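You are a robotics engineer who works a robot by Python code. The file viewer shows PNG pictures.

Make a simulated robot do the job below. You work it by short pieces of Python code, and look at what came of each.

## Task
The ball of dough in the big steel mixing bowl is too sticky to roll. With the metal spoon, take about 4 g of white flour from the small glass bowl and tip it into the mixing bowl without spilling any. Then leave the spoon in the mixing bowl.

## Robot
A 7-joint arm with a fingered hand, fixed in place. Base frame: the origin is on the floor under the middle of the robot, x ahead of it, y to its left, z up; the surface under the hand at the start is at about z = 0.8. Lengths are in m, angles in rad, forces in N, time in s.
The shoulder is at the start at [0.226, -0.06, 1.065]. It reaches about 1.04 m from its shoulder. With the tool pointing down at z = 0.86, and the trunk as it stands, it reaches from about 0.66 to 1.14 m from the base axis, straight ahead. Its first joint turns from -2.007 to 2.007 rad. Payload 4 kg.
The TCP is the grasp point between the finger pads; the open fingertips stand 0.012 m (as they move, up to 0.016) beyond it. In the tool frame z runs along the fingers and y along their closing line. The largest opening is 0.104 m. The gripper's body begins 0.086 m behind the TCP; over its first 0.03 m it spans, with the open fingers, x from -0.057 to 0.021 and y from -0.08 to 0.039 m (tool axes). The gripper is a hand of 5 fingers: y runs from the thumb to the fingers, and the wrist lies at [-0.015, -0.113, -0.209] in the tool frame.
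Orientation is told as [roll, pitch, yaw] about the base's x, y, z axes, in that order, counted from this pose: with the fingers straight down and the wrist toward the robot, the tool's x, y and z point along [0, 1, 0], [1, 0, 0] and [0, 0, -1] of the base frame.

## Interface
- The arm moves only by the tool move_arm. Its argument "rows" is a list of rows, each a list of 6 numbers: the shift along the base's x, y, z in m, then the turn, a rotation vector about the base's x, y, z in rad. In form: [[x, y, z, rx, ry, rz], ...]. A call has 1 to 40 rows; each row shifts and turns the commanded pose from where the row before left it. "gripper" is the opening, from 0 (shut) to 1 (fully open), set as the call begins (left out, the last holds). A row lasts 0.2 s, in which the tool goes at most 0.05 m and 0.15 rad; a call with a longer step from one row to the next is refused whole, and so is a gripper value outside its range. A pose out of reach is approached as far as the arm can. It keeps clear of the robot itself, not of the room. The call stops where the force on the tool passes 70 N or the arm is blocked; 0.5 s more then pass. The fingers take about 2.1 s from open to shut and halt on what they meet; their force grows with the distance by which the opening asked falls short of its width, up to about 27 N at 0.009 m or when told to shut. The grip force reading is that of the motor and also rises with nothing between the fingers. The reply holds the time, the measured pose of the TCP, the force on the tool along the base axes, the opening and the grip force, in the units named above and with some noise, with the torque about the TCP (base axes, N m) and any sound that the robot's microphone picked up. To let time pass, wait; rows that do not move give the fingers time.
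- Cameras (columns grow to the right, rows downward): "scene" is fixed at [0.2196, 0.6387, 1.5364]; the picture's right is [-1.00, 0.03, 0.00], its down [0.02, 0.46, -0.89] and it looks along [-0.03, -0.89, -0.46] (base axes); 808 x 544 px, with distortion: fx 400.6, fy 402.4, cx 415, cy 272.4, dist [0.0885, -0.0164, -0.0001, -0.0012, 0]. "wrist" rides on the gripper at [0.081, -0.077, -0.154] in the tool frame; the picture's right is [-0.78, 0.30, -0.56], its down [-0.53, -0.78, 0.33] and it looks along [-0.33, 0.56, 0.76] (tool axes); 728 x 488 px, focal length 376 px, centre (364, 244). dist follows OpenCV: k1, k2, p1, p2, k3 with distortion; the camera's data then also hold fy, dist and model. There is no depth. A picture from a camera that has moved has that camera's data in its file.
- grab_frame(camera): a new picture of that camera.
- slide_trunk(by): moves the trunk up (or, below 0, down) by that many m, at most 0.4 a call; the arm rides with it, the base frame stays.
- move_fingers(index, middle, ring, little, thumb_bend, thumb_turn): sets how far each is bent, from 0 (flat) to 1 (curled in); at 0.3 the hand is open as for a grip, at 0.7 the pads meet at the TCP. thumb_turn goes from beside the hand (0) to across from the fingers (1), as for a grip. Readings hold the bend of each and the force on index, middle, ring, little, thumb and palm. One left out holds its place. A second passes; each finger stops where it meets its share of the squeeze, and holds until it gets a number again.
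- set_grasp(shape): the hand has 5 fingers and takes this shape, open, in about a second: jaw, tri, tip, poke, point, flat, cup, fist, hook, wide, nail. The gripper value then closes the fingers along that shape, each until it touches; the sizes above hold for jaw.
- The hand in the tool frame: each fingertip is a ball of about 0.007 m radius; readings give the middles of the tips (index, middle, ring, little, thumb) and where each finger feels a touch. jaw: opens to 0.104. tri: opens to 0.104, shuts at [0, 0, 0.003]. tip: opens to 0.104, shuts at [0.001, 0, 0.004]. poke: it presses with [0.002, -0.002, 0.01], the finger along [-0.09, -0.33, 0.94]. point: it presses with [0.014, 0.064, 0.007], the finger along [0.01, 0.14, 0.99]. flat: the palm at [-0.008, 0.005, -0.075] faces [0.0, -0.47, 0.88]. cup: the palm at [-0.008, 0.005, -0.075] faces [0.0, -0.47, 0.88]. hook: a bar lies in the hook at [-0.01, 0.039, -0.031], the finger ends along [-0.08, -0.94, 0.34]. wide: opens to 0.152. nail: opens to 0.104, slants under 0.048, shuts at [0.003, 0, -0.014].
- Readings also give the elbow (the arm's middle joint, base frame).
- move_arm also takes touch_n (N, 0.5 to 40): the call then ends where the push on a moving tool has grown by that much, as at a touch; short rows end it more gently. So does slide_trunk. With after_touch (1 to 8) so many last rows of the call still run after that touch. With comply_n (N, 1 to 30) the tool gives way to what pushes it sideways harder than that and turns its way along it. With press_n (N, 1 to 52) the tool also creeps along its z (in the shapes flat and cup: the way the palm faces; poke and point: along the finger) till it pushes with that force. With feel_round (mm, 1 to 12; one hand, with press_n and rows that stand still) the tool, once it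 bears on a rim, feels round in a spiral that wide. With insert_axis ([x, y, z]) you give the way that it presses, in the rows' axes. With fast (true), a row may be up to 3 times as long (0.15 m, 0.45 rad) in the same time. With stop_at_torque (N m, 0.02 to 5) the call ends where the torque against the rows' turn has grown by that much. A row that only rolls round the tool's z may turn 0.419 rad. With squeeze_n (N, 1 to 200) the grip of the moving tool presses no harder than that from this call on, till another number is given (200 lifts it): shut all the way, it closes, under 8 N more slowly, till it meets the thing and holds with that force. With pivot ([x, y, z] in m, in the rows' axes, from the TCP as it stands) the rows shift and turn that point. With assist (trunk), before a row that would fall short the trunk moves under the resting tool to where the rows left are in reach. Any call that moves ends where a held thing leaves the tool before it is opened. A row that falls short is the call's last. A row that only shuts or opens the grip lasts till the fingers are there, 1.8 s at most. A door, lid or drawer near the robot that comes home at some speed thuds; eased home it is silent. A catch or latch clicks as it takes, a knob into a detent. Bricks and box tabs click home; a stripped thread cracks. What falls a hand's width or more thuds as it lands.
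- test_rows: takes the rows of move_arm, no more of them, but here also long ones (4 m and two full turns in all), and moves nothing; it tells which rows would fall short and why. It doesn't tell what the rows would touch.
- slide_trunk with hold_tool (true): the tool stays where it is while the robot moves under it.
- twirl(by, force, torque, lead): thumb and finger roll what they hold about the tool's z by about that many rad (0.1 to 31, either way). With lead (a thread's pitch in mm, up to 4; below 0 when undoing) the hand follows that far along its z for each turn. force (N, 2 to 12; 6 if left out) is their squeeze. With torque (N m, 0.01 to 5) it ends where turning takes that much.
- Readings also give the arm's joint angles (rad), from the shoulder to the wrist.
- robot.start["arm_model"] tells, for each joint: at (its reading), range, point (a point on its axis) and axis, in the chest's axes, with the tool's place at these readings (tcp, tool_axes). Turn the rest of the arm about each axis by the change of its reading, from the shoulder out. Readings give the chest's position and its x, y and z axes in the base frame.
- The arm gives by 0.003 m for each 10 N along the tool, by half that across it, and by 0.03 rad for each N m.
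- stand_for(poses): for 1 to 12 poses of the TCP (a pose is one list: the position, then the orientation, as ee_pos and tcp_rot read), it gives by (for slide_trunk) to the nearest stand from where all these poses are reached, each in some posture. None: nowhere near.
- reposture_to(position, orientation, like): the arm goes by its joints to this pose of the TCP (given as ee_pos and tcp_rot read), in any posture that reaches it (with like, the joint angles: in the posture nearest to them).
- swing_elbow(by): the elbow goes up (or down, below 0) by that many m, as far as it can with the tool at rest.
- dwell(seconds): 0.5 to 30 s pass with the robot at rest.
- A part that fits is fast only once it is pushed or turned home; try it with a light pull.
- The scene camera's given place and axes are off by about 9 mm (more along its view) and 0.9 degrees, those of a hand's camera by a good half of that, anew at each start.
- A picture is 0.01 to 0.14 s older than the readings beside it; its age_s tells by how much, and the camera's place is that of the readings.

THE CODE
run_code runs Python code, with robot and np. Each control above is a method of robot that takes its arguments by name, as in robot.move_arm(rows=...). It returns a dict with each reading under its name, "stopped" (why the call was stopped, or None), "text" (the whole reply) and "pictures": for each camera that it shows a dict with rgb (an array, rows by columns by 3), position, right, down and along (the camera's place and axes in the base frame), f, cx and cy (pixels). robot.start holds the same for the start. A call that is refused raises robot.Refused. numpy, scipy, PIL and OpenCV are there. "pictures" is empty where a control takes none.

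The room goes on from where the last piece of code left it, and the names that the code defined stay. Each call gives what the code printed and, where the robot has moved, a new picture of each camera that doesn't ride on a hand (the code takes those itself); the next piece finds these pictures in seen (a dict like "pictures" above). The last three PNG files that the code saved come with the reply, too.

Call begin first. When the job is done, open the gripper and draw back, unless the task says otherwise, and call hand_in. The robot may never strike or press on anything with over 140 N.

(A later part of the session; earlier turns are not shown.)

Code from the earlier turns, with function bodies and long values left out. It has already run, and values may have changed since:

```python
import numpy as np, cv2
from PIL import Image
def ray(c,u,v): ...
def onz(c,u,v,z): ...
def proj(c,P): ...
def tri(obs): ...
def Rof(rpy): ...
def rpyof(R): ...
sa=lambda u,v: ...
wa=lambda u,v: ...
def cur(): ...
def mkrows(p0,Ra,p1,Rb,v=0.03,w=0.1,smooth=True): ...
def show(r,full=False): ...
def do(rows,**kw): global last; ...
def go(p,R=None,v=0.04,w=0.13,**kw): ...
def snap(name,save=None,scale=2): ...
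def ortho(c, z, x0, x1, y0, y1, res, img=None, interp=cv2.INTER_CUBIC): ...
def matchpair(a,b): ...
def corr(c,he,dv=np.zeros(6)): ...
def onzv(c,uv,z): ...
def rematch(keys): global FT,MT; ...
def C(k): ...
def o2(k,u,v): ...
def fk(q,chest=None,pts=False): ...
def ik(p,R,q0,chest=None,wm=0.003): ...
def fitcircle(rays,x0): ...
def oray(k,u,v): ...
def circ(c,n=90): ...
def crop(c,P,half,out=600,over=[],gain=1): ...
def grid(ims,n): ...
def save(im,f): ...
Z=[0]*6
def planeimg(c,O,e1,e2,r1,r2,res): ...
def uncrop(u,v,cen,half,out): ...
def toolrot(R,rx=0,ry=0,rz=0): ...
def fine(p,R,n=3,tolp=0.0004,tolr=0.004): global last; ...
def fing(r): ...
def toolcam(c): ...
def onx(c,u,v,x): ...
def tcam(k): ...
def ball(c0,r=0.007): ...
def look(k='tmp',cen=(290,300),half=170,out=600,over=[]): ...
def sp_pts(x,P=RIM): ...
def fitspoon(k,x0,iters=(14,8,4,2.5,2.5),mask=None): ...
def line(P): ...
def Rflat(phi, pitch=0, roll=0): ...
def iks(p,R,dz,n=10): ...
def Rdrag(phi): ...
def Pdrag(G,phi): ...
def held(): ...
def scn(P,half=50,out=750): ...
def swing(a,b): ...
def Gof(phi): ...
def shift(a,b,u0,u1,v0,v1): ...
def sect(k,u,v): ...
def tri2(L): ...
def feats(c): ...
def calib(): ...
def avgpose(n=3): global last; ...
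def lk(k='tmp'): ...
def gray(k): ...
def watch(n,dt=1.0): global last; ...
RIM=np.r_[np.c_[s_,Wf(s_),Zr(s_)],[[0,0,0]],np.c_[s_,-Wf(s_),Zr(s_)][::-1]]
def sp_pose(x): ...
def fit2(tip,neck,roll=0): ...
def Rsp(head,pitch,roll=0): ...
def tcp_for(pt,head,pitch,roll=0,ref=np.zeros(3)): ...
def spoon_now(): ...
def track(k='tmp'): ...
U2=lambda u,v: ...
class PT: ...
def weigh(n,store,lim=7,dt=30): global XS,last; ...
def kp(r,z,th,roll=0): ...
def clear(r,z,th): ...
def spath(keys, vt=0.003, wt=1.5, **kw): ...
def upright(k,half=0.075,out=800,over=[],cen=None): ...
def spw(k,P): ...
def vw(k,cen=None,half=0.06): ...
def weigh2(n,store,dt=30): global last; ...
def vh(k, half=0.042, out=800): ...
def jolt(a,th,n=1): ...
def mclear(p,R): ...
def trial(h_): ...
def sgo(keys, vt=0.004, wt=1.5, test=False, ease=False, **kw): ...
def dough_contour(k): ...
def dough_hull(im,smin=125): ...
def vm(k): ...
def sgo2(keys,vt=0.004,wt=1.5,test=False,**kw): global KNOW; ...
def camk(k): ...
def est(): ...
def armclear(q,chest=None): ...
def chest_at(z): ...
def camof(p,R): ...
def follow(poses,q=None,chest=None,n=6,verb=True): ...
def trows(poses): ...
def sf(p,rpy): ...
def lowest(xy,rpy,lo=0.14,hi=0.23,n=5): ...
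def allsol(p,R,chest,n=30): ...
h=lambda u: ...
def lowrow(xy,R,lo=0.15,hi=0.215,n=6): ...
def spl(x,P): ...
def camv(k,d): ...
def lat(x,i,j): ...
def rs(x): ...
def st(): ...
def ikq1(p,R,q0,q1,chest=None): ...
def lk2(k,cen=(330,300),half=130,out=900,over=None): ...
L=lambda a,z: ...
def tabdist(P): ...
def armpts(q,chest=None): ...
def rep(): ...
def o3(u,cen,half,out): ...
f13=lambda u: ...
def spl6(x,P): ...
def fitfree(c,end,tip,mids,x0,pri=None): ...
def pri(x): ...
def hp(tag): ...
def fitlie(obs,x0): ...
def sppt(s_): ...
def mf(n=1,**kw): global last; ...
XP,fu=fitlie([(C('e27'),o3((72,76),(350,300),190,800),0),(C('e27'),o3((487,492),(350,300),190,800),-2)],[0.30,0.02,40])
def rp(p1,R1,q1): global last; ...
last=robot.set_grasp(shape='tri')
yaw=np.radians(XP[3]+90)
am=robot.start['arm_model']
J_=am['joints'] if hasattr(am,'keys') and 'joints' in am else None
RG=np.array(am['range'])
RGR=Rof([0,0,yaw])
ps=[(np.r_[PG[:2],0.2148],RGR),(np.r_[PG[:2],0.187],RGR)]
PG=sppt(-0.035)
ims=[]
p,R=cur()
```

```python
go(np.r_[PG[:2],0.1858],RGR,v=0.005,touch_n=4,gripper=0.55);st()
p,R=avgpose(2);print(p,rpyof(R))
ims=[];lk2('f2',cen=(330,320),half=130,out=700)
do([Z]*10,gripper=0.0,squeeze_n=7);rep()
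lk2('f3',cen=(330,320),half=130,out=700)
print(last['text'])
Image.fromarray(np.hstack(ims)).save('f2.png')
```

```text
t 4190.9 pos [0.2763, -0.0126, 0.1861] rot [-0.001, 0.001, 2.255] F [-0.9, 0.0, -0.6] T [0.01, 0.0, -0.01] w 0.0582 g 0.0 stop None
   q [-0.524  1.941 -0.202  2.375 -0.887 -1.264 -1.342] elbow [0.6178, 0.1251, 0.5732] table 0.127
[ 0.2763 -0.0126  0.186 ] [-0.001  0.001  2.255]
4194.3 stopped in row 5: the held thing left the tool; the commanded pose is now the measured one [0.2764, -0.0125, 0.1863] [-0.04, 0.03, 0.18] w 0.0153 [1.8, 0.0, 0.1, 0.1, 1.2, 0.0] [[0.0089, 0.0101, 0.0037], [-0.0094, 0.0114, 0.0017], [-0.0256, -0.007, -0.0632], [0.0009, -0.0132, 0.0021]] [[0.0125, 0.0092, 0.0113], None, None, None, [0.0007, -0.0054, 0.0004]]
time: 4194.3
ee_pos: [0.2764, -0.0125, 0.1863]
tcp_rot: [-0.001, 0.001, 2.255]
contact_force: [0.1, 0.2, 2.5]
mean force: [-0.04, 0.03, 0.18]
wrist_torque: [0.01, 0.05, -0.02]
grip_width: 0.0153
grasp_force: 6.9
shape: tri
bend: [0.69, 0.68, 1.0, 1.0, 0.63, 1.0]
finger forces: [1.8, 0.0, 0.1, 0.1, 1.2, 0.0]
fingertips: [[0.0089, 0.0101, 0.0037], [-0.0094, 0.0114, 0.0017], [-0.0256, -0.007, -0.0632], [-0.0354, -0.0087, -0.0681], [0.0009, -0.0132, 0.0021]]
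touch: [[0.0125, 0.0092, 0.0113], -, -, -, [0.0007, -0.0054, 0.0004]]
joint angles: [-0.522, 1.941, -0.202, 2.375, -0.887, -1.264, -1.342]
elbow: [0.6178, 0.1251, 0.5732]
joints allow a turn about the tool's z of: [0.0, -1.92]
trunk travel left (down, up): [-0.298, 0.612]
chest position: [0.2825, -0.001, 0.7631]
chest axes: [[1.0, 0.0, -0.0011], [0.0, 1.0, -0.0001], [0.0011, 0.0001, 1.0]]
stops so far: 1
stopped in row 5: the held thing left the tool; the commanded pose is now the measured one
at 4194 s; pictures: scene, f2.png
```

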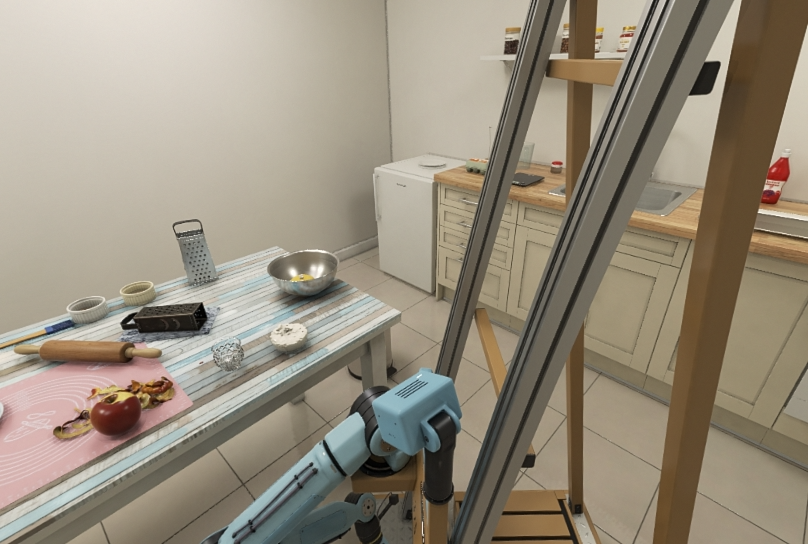

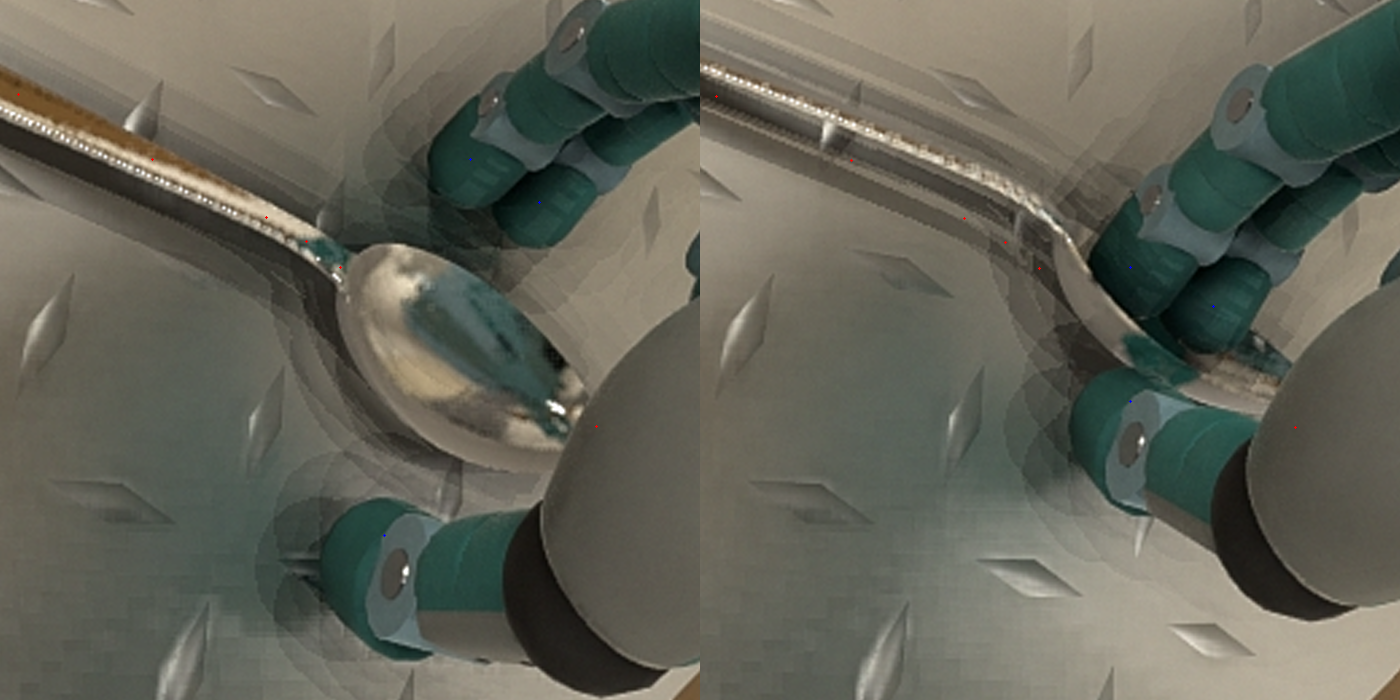

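```python
last=robot.dwell(seconds=1);rep();print(last['bend'],last['grasp_force'])
ims=[];lk2('f4',cen=(340,300),half=80,out=1000,over=[])
Image.fromarray(ims[0]).save('f4.png');snap('f4',save='f4b.png');
```

```text
4195.3 None [0.2773, -0.012, 0.1867] [0.23, 0.81, 2.87] w 0.0104 [4.3, 0.7, 0.1, 0.0, 2.0, 0.1] [[0.0094, 0.0082, 0.0036], [-0.0087, 0.0093, 0.0019], [-0.0247, -0.0056, -0.0633], [0.0008, -0.0138, 0.0019]] [[0.0131, 0.0076, 0.0106], [-0.0132, 0.0064, 0.0098], None, None, [-0.001, -0.0075, 0.0006]]
[0.7, 0.7, 1.0, 1.0, 0.64, 1.0] 5.3
at 4195 s; pictures: scene, f4.png, f4b.png
```

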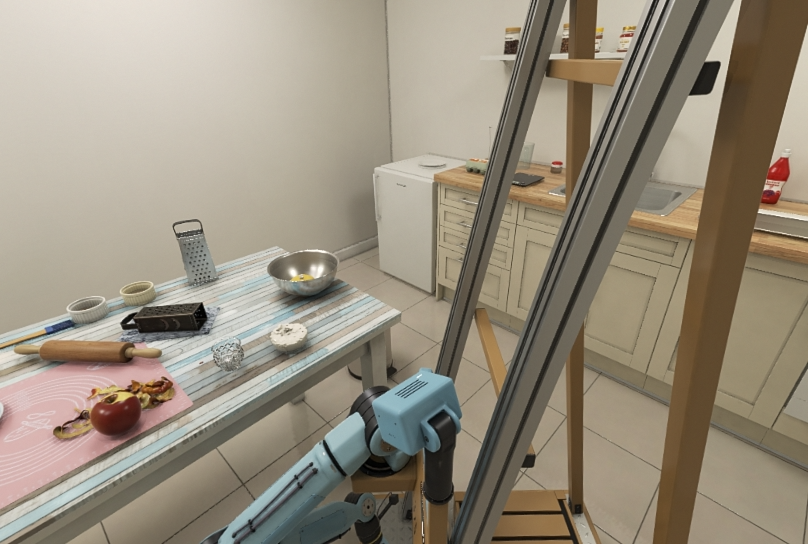

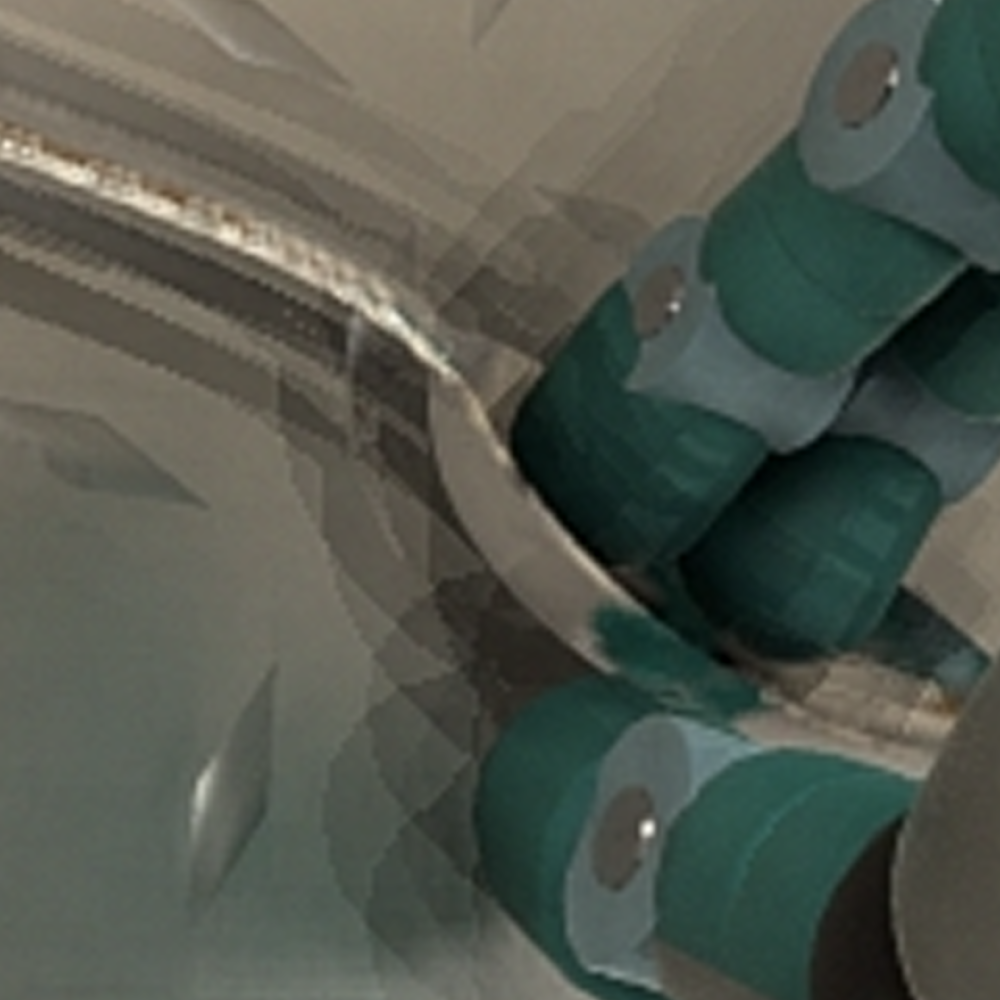

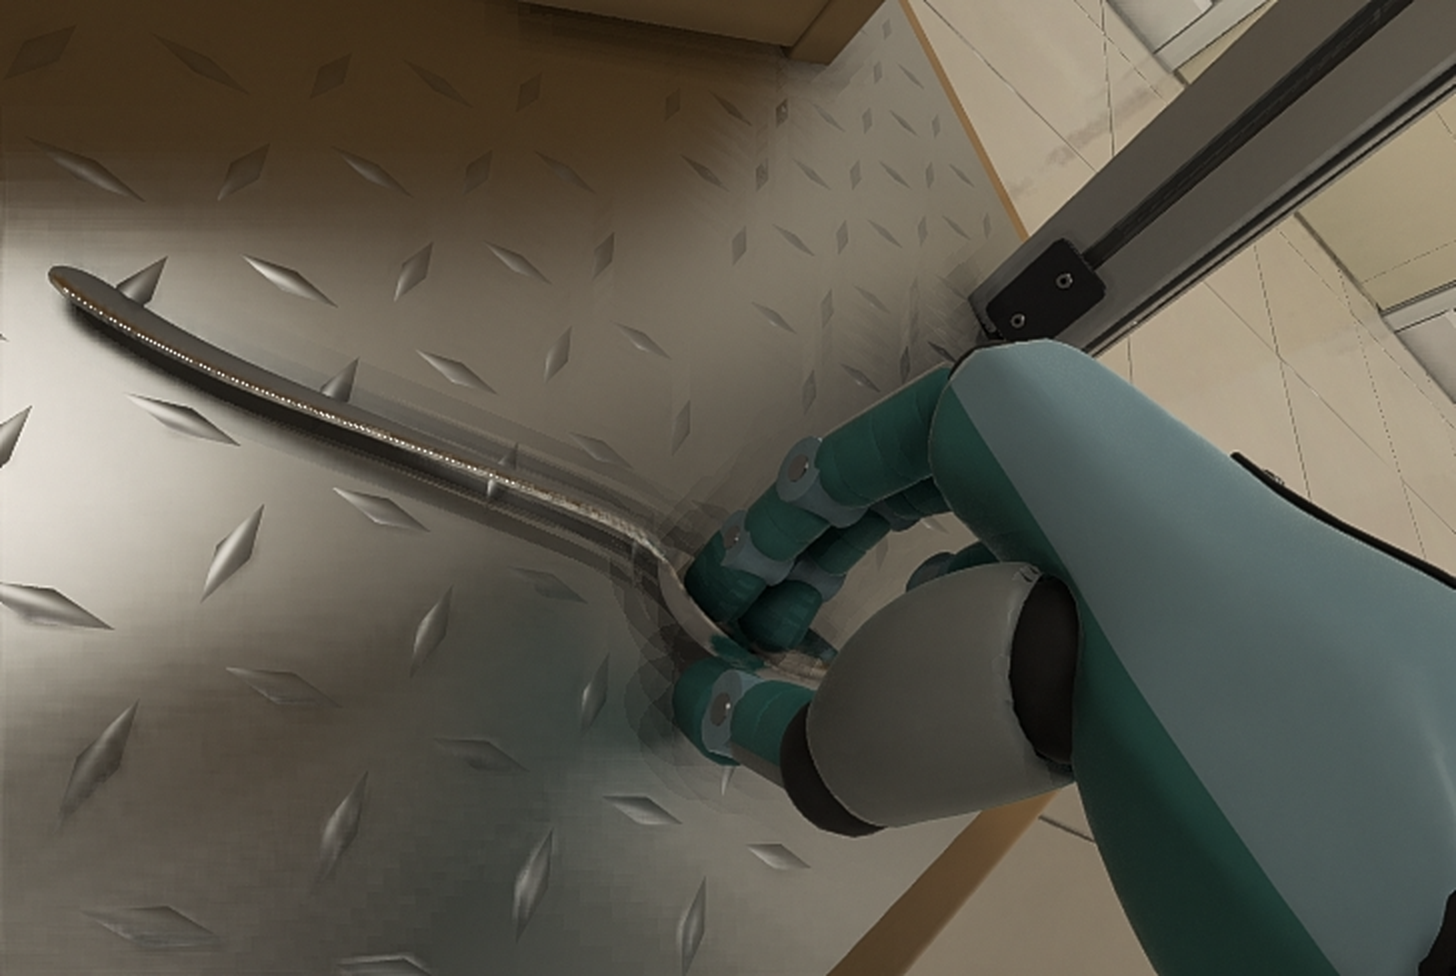

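```python
ims=[]
for i in range(3):
    do([[0,0,0.001,0,0,0]]*2+[Z]*3,gripper=0.0,squeeze_n=7);rep()
    lk2('f5',cen=(340,300),half=90,out=600,over=[])
Image.fromarray(np.hstack(ims)).save('f5.png');snap('f5',save='f5b.png');st()
```

```text
4196.4 None [0.2772, -0.0124, 0.1881] [-0.41, 0.74, 1.26] w 0.0101 [1.5, 2.3, 0.0, 0.0, 2.2, 0.0] [[0.0082, 0.0071, 0.0027], [-0.0078, 0.0076, 0.0026], [-0.0247, -0.0056, -0.0633], [0.0012, -0.0128, 0.0025]] [[0.0119, 0.0057, 0.0093], [-0.0119, 0.0068, 0.0109], None, None, [0.0005, -0.007, 0.0009]]
4197.8 None [0.2768, -0.0126, 0.1909] [-1.1, 0.12, 1.38] w 0.0068 [3.4, 3.6, 0.0, 0.0, 5.2, 0.0] [[0.0085, 0.0054, 0.0027], [-0.0087, 0.0069, 0.0031], [-0.0247, -0.0044, -0.0647], [0.0009, -0.0125, 0.0023]] [[0.0107, 0.0041, 0.0087], [-0.0125, 0.0057, 0.0114], None, None, [-0.0002, -0.0058, 0.0025]]
4198.9 None [0.2767, -0.0127, 0.1937] [-0.53, 0.41, 1.23] w 0.0061 [3.0, 2.3, 0.0, 0.0, 4.7, 0.0] [[0.0093, 0.0049, 0.004], [-0.0087, 0.0069, 0.0031], [-0.0247, -0.0044, -0.0647], [0.0007, -0.0105, 0.0022]] [[0.0115, 0.0016, 0.0067], [-0.0125, 0.0039, 0.0113], None, None, [0.0002, -0.0045, 0.0021]]
   q [-0.524  1.932 -0.204  2.393 -0.887 -1.269 -1.349] elbow [0.6193, 0.126, 0.5793] table 0.125
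at 4199 s; pictures: scene, f5.png, f5b.png
```

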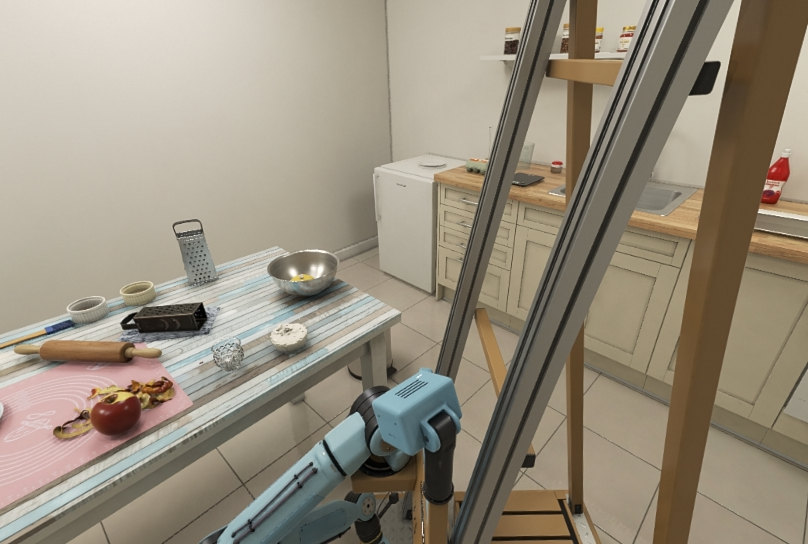

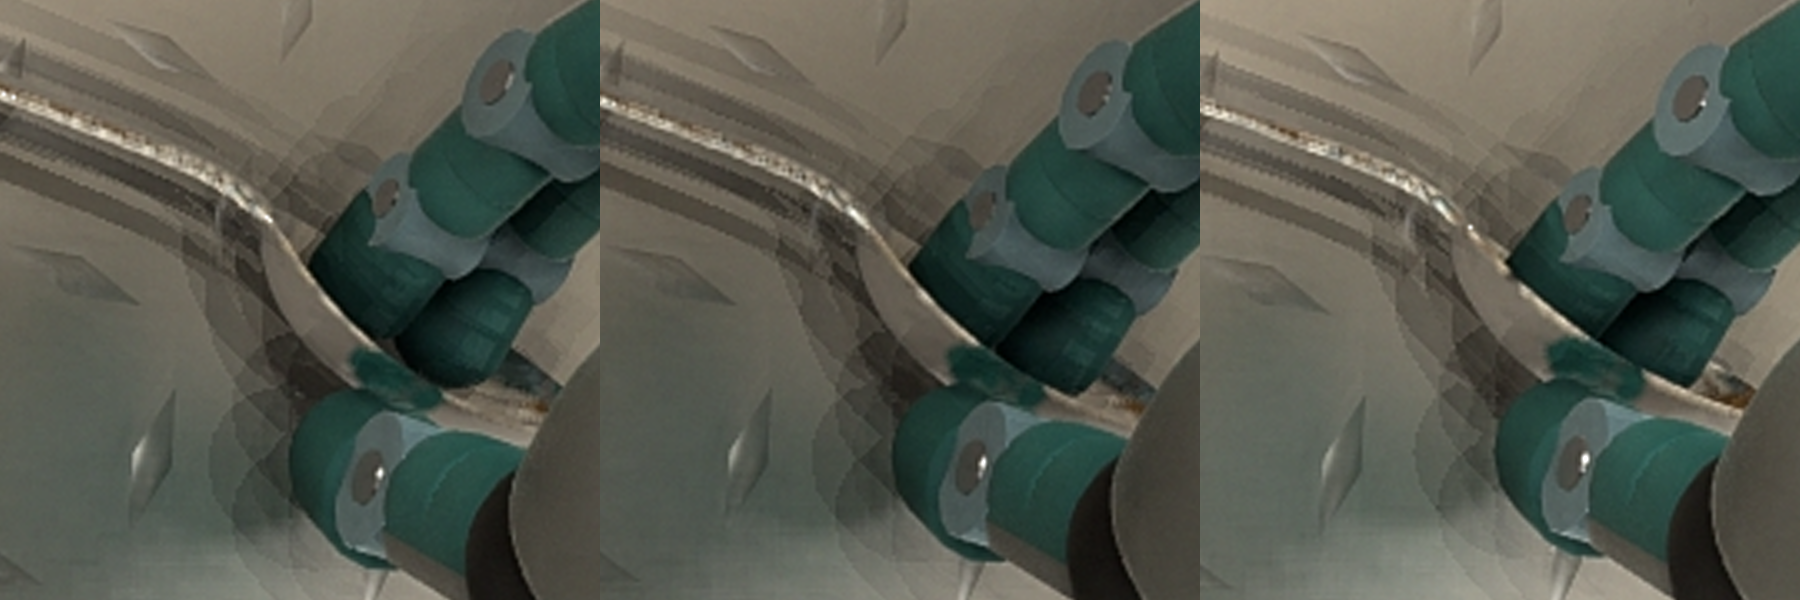

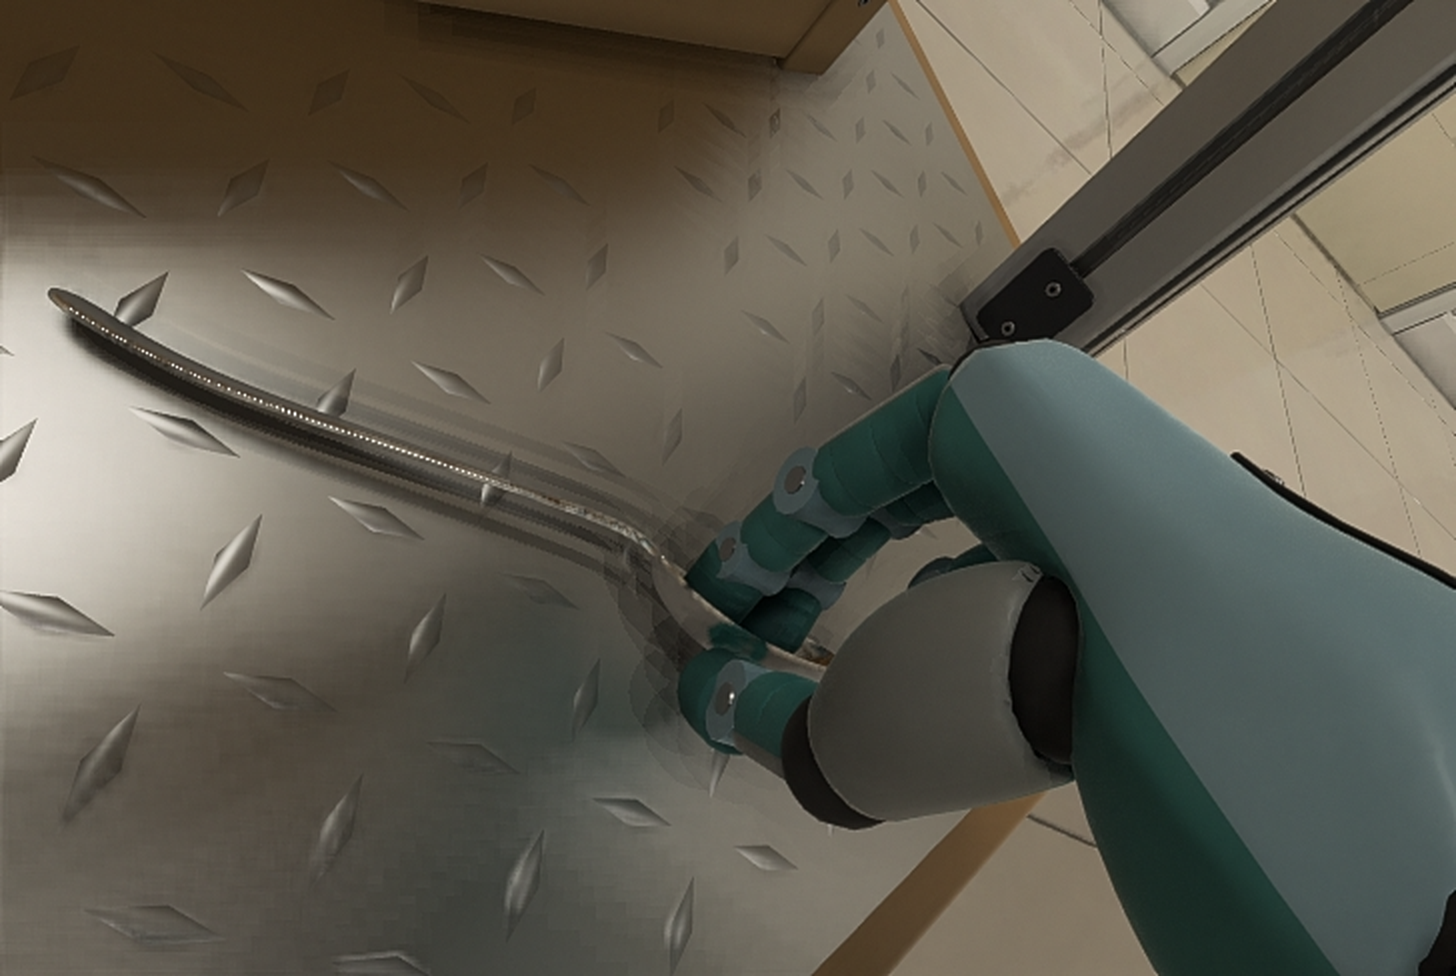

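```python
ims=[]
for i in range(3):
    do([[0,0,0.001,0,0,0]]*2+[Z]*3,gripper=0.0,squeeze_n=7);rep()
    lk2('f6',cen=(340,300),half=90,out=600,over=[])
Image.fromarray(np.hstack(ims)).save('f5.png');snap('f6',save='f5b.png');st()
```

```text
4200.0 None [0.2768, -0.0125, 0.1954] [-0.37, 0.51, 0.61] w 0.0059 [2.4, 1.8, 0.0, 0.0, 4.0, 0.1] [[0.0076, 0.0036, 0.003], [-0.0079, 0.0061, 0.0034], [-0.0247, -0.0044, -0.0647], [0.0007, -0.0105, 0.0022]] [[0.0084, -0.0003, 0.006], [-0.0118, 0.0027, 0.0098], None, None, [-0.0003, -0.0048, 0.0032]]
4201.1 None [0.2778, -0.0134, 0.1954] [-0.33, 0.13, 0.21] w 0.0054 [2.5, 1.3, 0.1, 0.1, 3.7, 0.1] [[0.0076, 0.0036, 0.003], [-0.0079, 0.0061, 0.0034], [-0.0247, -0.0044, -0.0647], [0.0007, -0.0105, 0.0022]] [[0.0077, 0.0003, 0.0065], [-0.0108, 0.0019, 0.0073], None, None, [0.001, -0.0045, 0.0028]]
4202.3 None [0.2764, -0.0134, 0.1984] [-0.06, -0.15, -0.04] w 0.0054 [2.3, 1.5, 0.0, 0.1, 4.0, 0.0] [[0.0076, 0.0036, 0.003], [-0.0079, 0.0061, 0.0034], [-0.0247, -0.0044, -0.0647], [0.0007, -0.0096, 0.002]] [[0.008, -0.0011, 0.0039], [-0.0095, 0.0008, 0.004], None, None, [0.0009, -0.004, 0.002]]
   q [-0.522  1.925 -0.208  2.409 -0.888 -1.274 -1.356] elbow [0.6198, 0.1222, 0.5777] table 0.122
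at 4202 s; pictures: scene, f5.png, f5b.png
```

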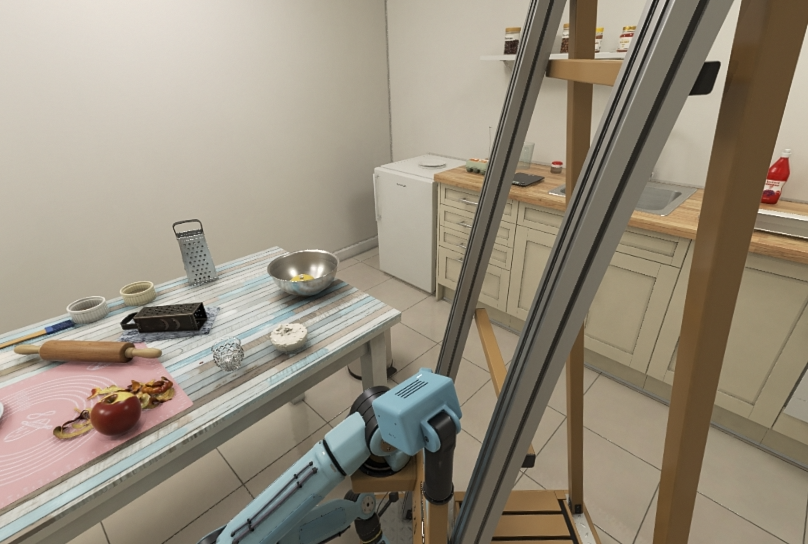

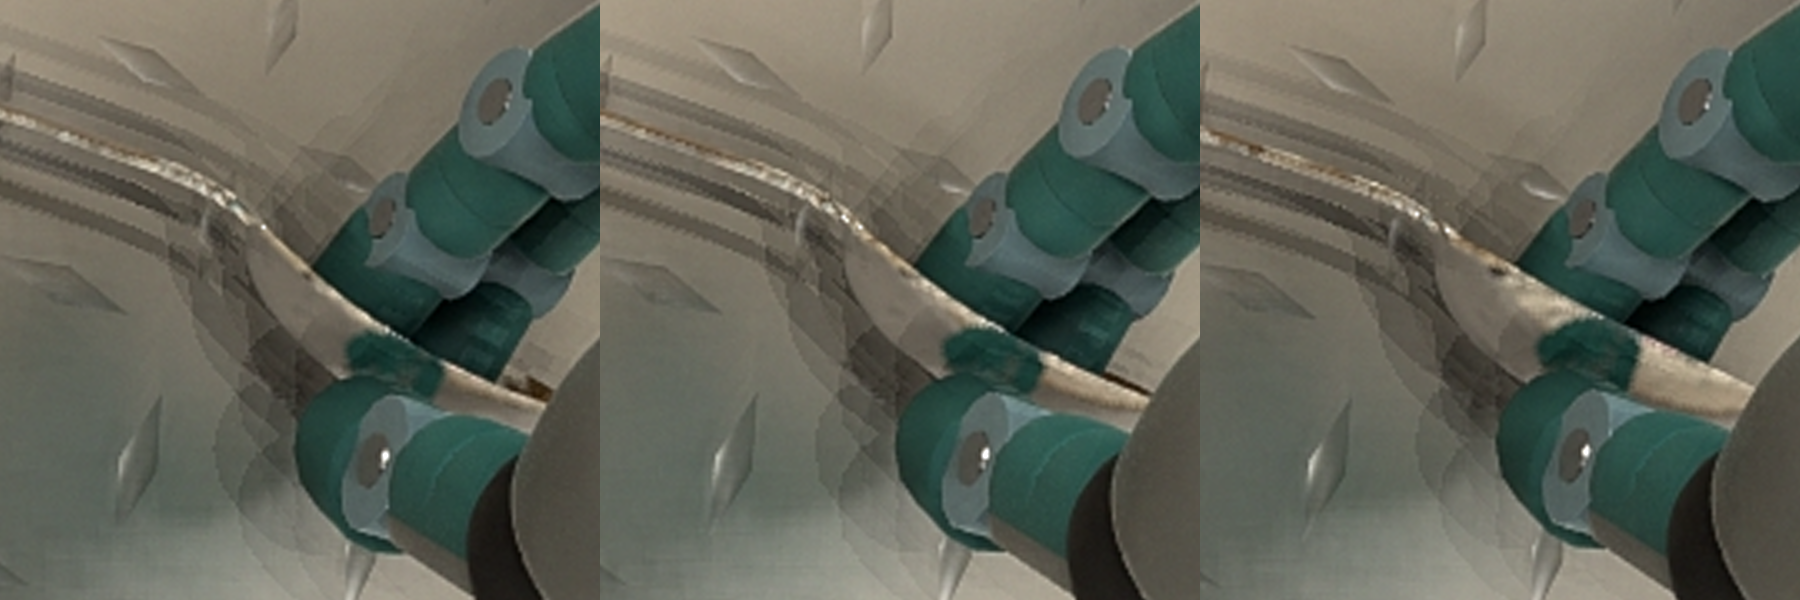

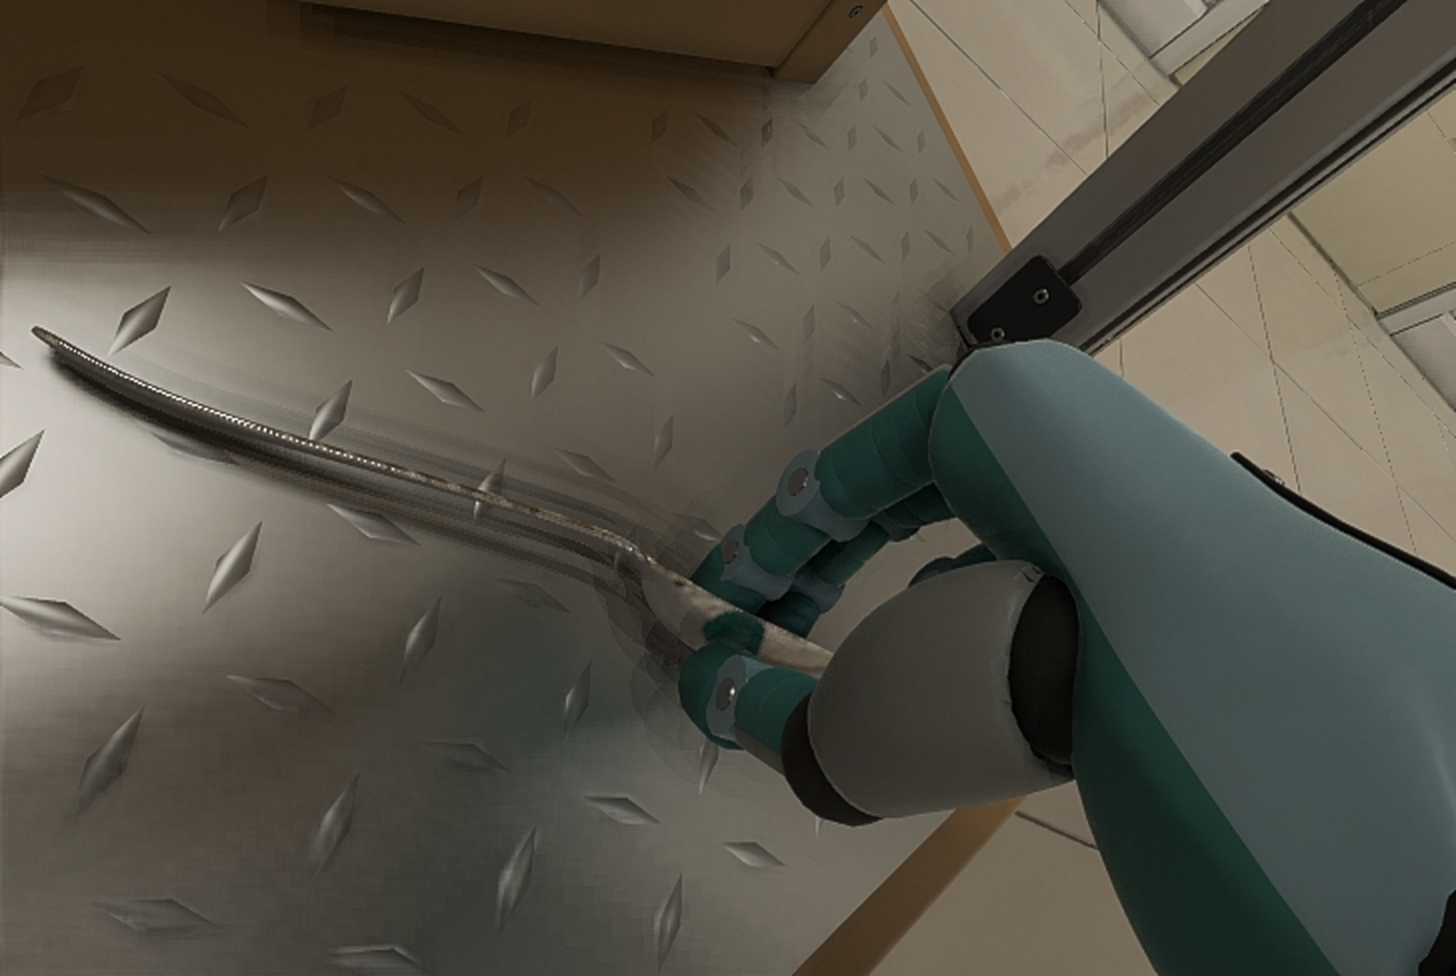

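```python
ims=[]
do([Z]*4,gripper=0.0,squeeze_n=14);rep();lk2('f7',cen=(340,300),half=90,out=600,over=[])
for i in range(2):
    do([[0,0,0.002,0,0,0]]*5+[Z]*3);rep()
    lk2('f8',cen=(340,300),half=90,out=600,over=[])
Image.fromarray(np.hstack(ims)).save('f5.png');snap('f8',save='f5b.png');st()
```

```text
4203.2 None [0.2765, -0.0134, 0.1988] [0.17, 0.03, 0.38] w 0.0023 [6.1, 4.3, 0.0, 0.0, 10.7, 0.0] [[0.0086, 0.0033, 0.0043], [-0.008, 0.005, 0.0029], [-0.0247, -0.0044, -0.0647], [0.0, -0.0085, 0.0021]] [[0.008, -0.0011, 0.0043], [-0.0088, 0.0016, 0.0044], None, None, [0.0001, -0.0037, 0.0031]]
4204.9 None [0.2775, -0.0127, 0.2084] [0.27, -0.11, -0.26] w 0.0019 [5.9, 4.6, 0.0, 0.1, 10.4, 0.0] [[0.0061, 0.0034, 0.0035], [-0.008, 0.005, 0.0029], [-0.0247, -0.0044, -0.0647], [0.0, -0.0085, 0.0021]] [[0.0076, -0.0011, 0.0025], [-0.0078, -0.0005, 0.0039], None, None, [0.0006, -0.0042, 0.0034]]
4206.7 None [0.2773, -0.0139, 0.2178] [-0.3, 0.06, -0.41] w 0.0012 [7.2, 5.3, 0.0, 0.0, 11.8, 0.0] [[0.0091, 0.003, 0.0032], [-0.008, 0.005, 0.0029], [-0.0247, -0.0044, -0.0647], [0.0014, -0.0085, 0.0023]] [[0.0099, -0.0012, 0.0027], [-0.0094, 0.0011, 0.0034], None, None, [0.0011, -0.0044, 0.0035]]
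   q [-0.52   1.897 -0.22   2.463 -0.895 -1.293 -1.377] elbow [0.6232, 0.129, 0.5883] table 0.113
at 4207 s; pictures: scene, f5.png, f5b.png
```

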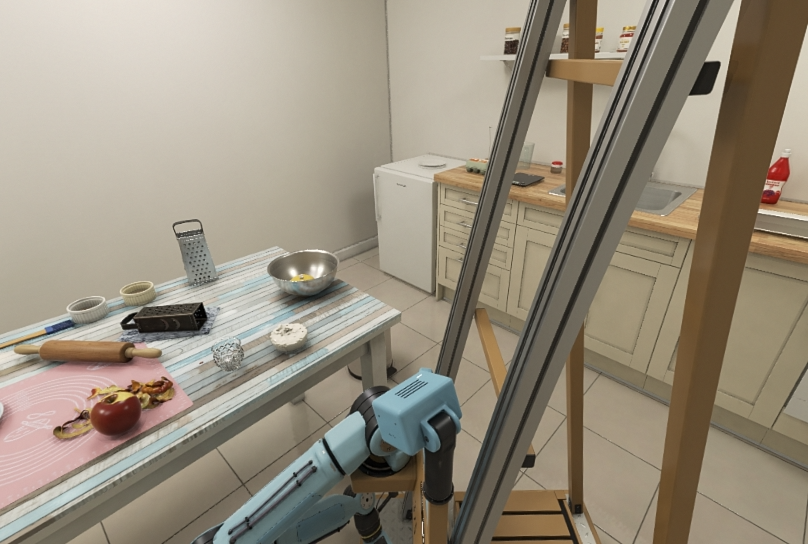

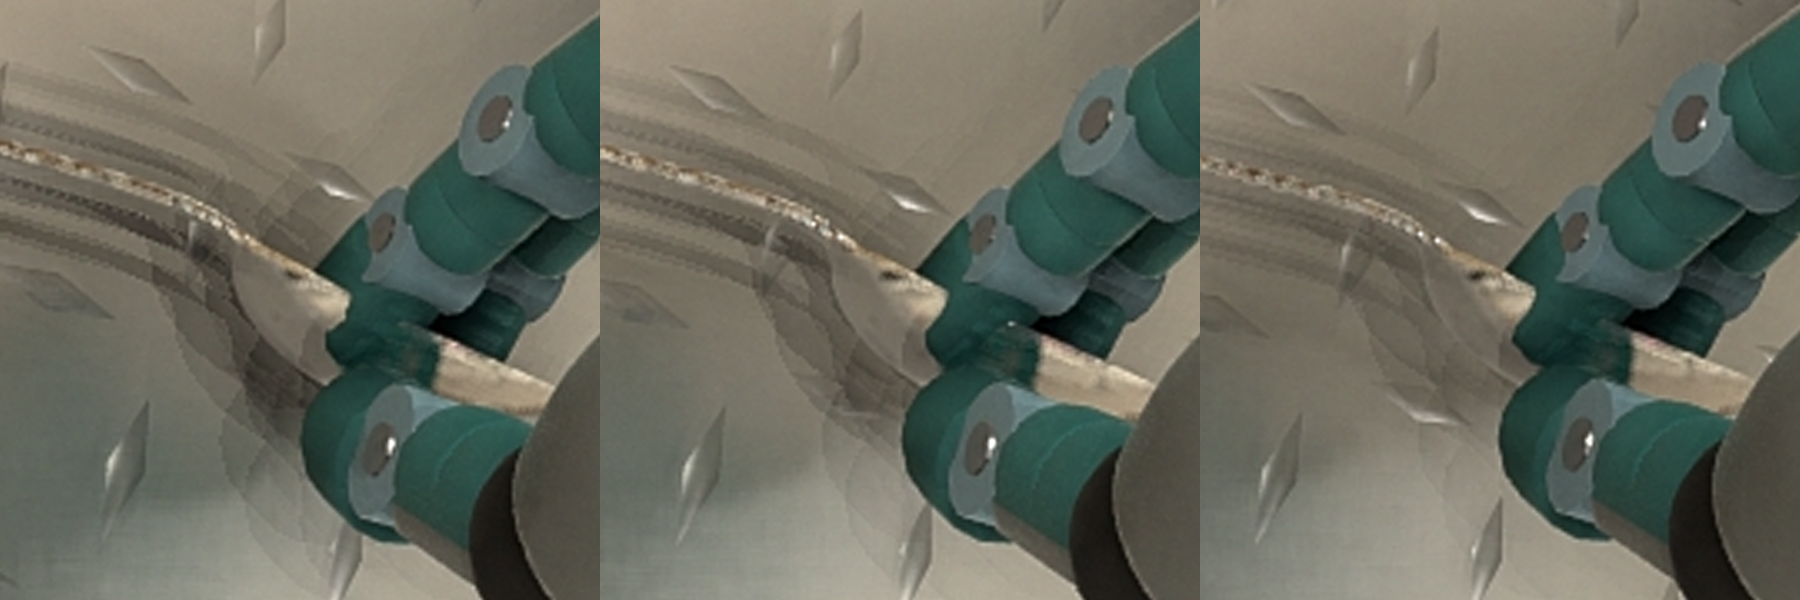

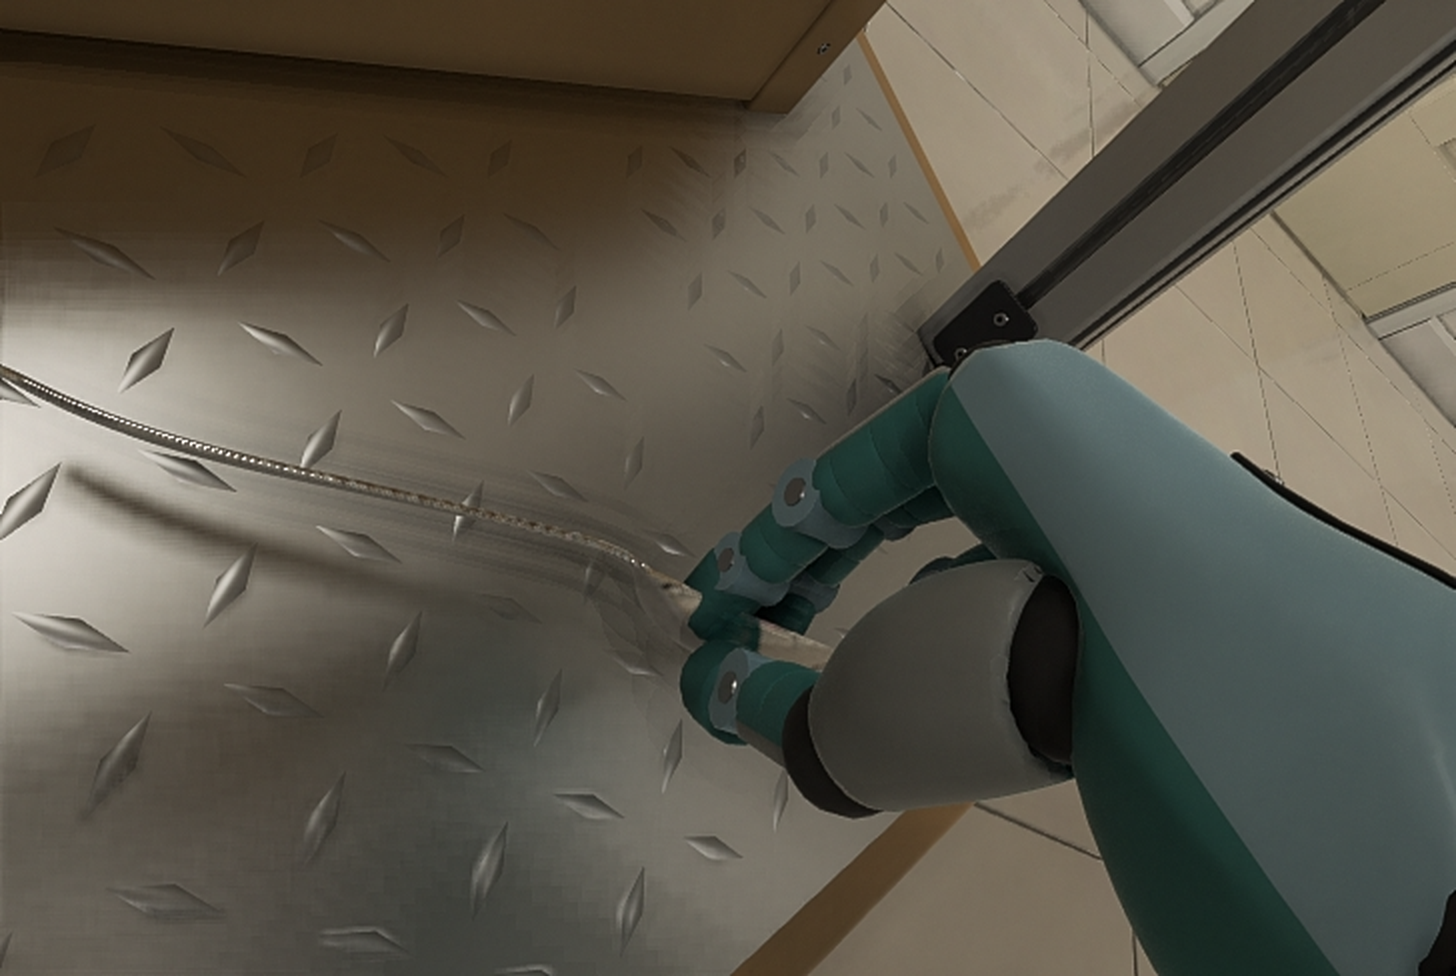

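```python
def hcurve(k,xs=(10,60,120,200,270)):
    return [C(k)['rgb']]
a=snap('g0')['rgb'].copy();t0=last['time']
last=robot.dwell(seconds=20);rep()
b=snap('g1')['rgb'].copy()
ga=cv2.cvtColor(a,cv2.COLOR_RGB2GRAY);gb=cv2.cvtColor(b,cv2.COLOR_RGB2GRAY)
ov=np.dstack([ga,gb,gb])[160:380,0:440]
Image.fromarray(np.clip(ov*1.5,0,255).astype(np.uint8)).resize((1760,880),Image.LANCZOS).save('f5.png')
```

```text
4226.7 None [0.2773, -0.0139, 0.2177] [0.03, -0.04, -0.42] w 0.0019 [7.0, 5.5, 0.1, 0.0, 11.3, 0.1] [[0.008, 0.0024, 0.0029], [-0.0082, 0.0042, 0.0028], [-0.0247, -0.0044, -0.0647], [0.0001, -0.0088, 0.0022]] [[0.0087, -0.0006, 0.0024], [-0.0102, 0.0004, 0.003], None, None, [-0.0003, -0.004, 0.0035]]
at 4227 s; pictures: scene, f5.png
```

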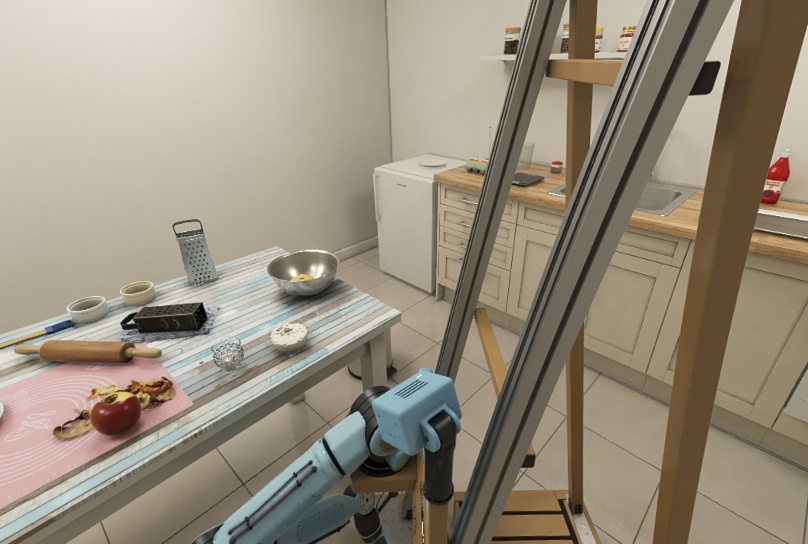

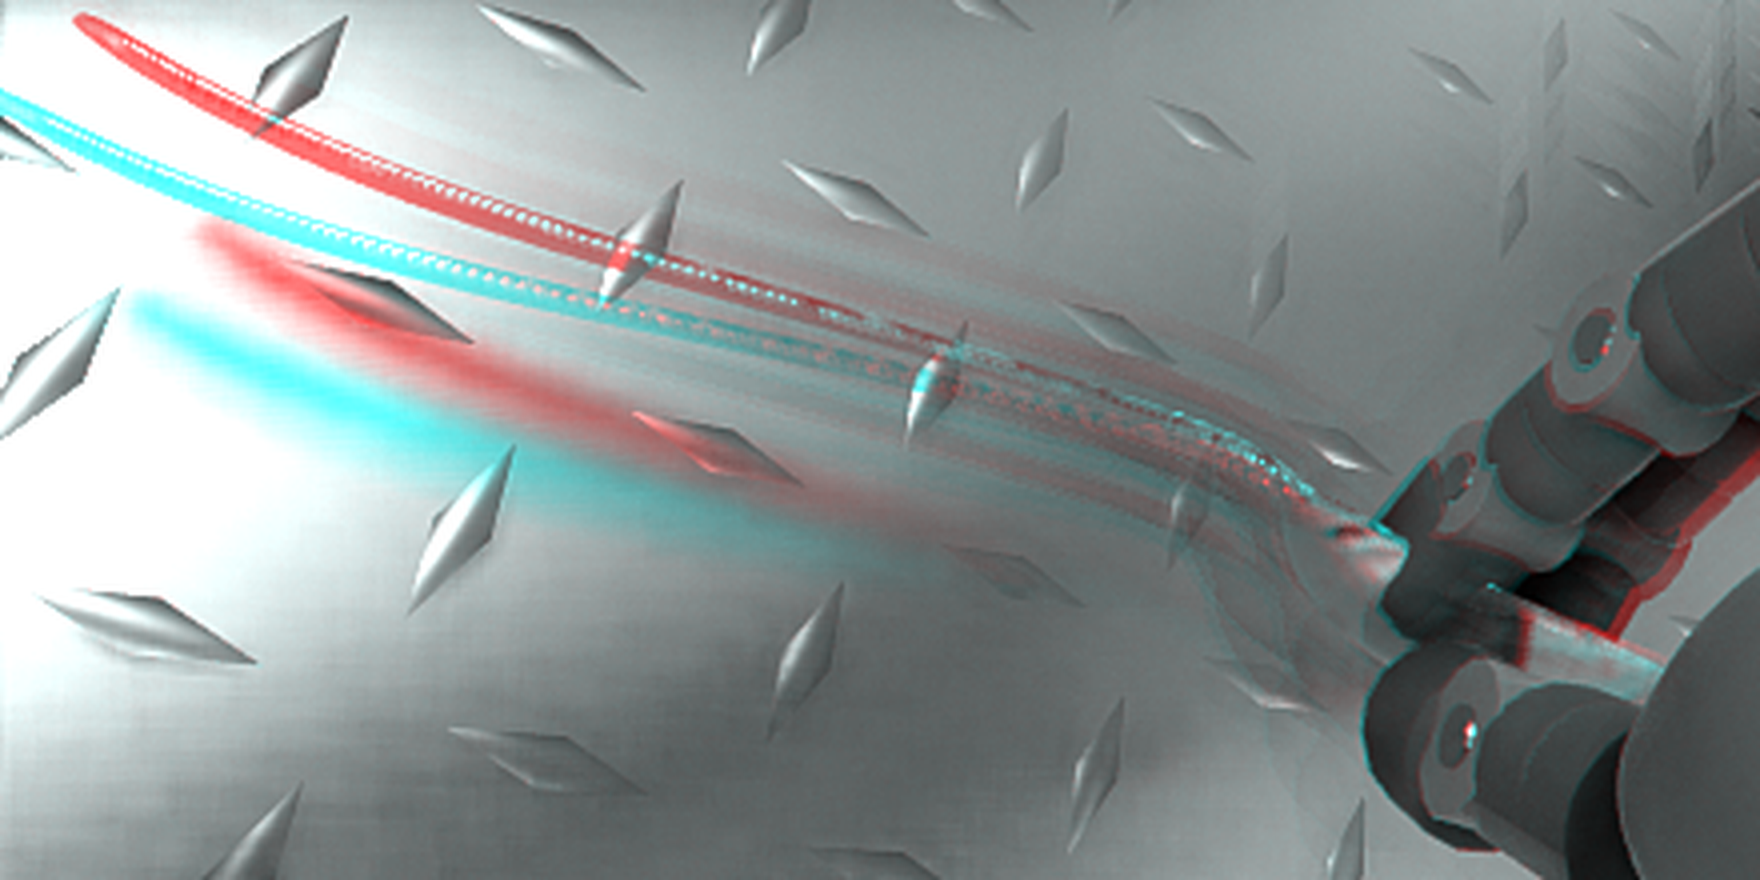

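```python
def endpx(k):
    g=cv2.cvtColor(C(k)['rgb'],cv2.COLOR_RGB2GRAY).astype(float)
    return g
fr=[b]
for i in range(2):
    last=robot.dwell(seconds=8);rep();fr.append(snap('g2')['rgb'].copy())
gs=[cv2.cvtColor(x,cv2.COLOR_RGB2GRAY) for x in fr]
ov=np.dstack(gs)[130:380,0:440]
Image.fromarray(np.clip(ov*1.5,0,255).astype(np.uint8)).resize((1760,1000),Image.LANCZOS).save('f5.png')
```

```text
4234.7 None [0.2773, -0.0139, 0.2178] [-0.01, -0.04, -0.47] w 0.0019 [6.9, 5.5, 0.0, 0.0, 11.2, 0.0] [[0.008, 0.0024, 0.0029], [-0.0082, 0.0042, 0.0028], [-0.0247, -0.0044, -0.0647], [0.0001, -0.0088, 0.0022]] [[0.0093, 0.0, 0.0022], [-0.0105, -0.0002, 0.0043], None, None, [-0.0003, -0.0034, 0.0032]]
4242.7 None [0.2773, -0.0139, 0.2178] [0.01, 0.12, -0.4] w 0.0016 [6.9, 5.8, 0.0, 0.1, 12.5, 0.1] [[0.0077, 0.0034, 0.0039], [-0.0082, 0.0063, 0.0029], [-0.0247, -0.0044, -0.0647], [0.0006, -0.0091, 0.0022]] [[0.009, -0.0008, 0.0024], [-0.0074, 0.0, 0.0035], None, None, [0.0008, -0.004, 0.0022]]
at 4243 s; pictures: scene, f5.png
```

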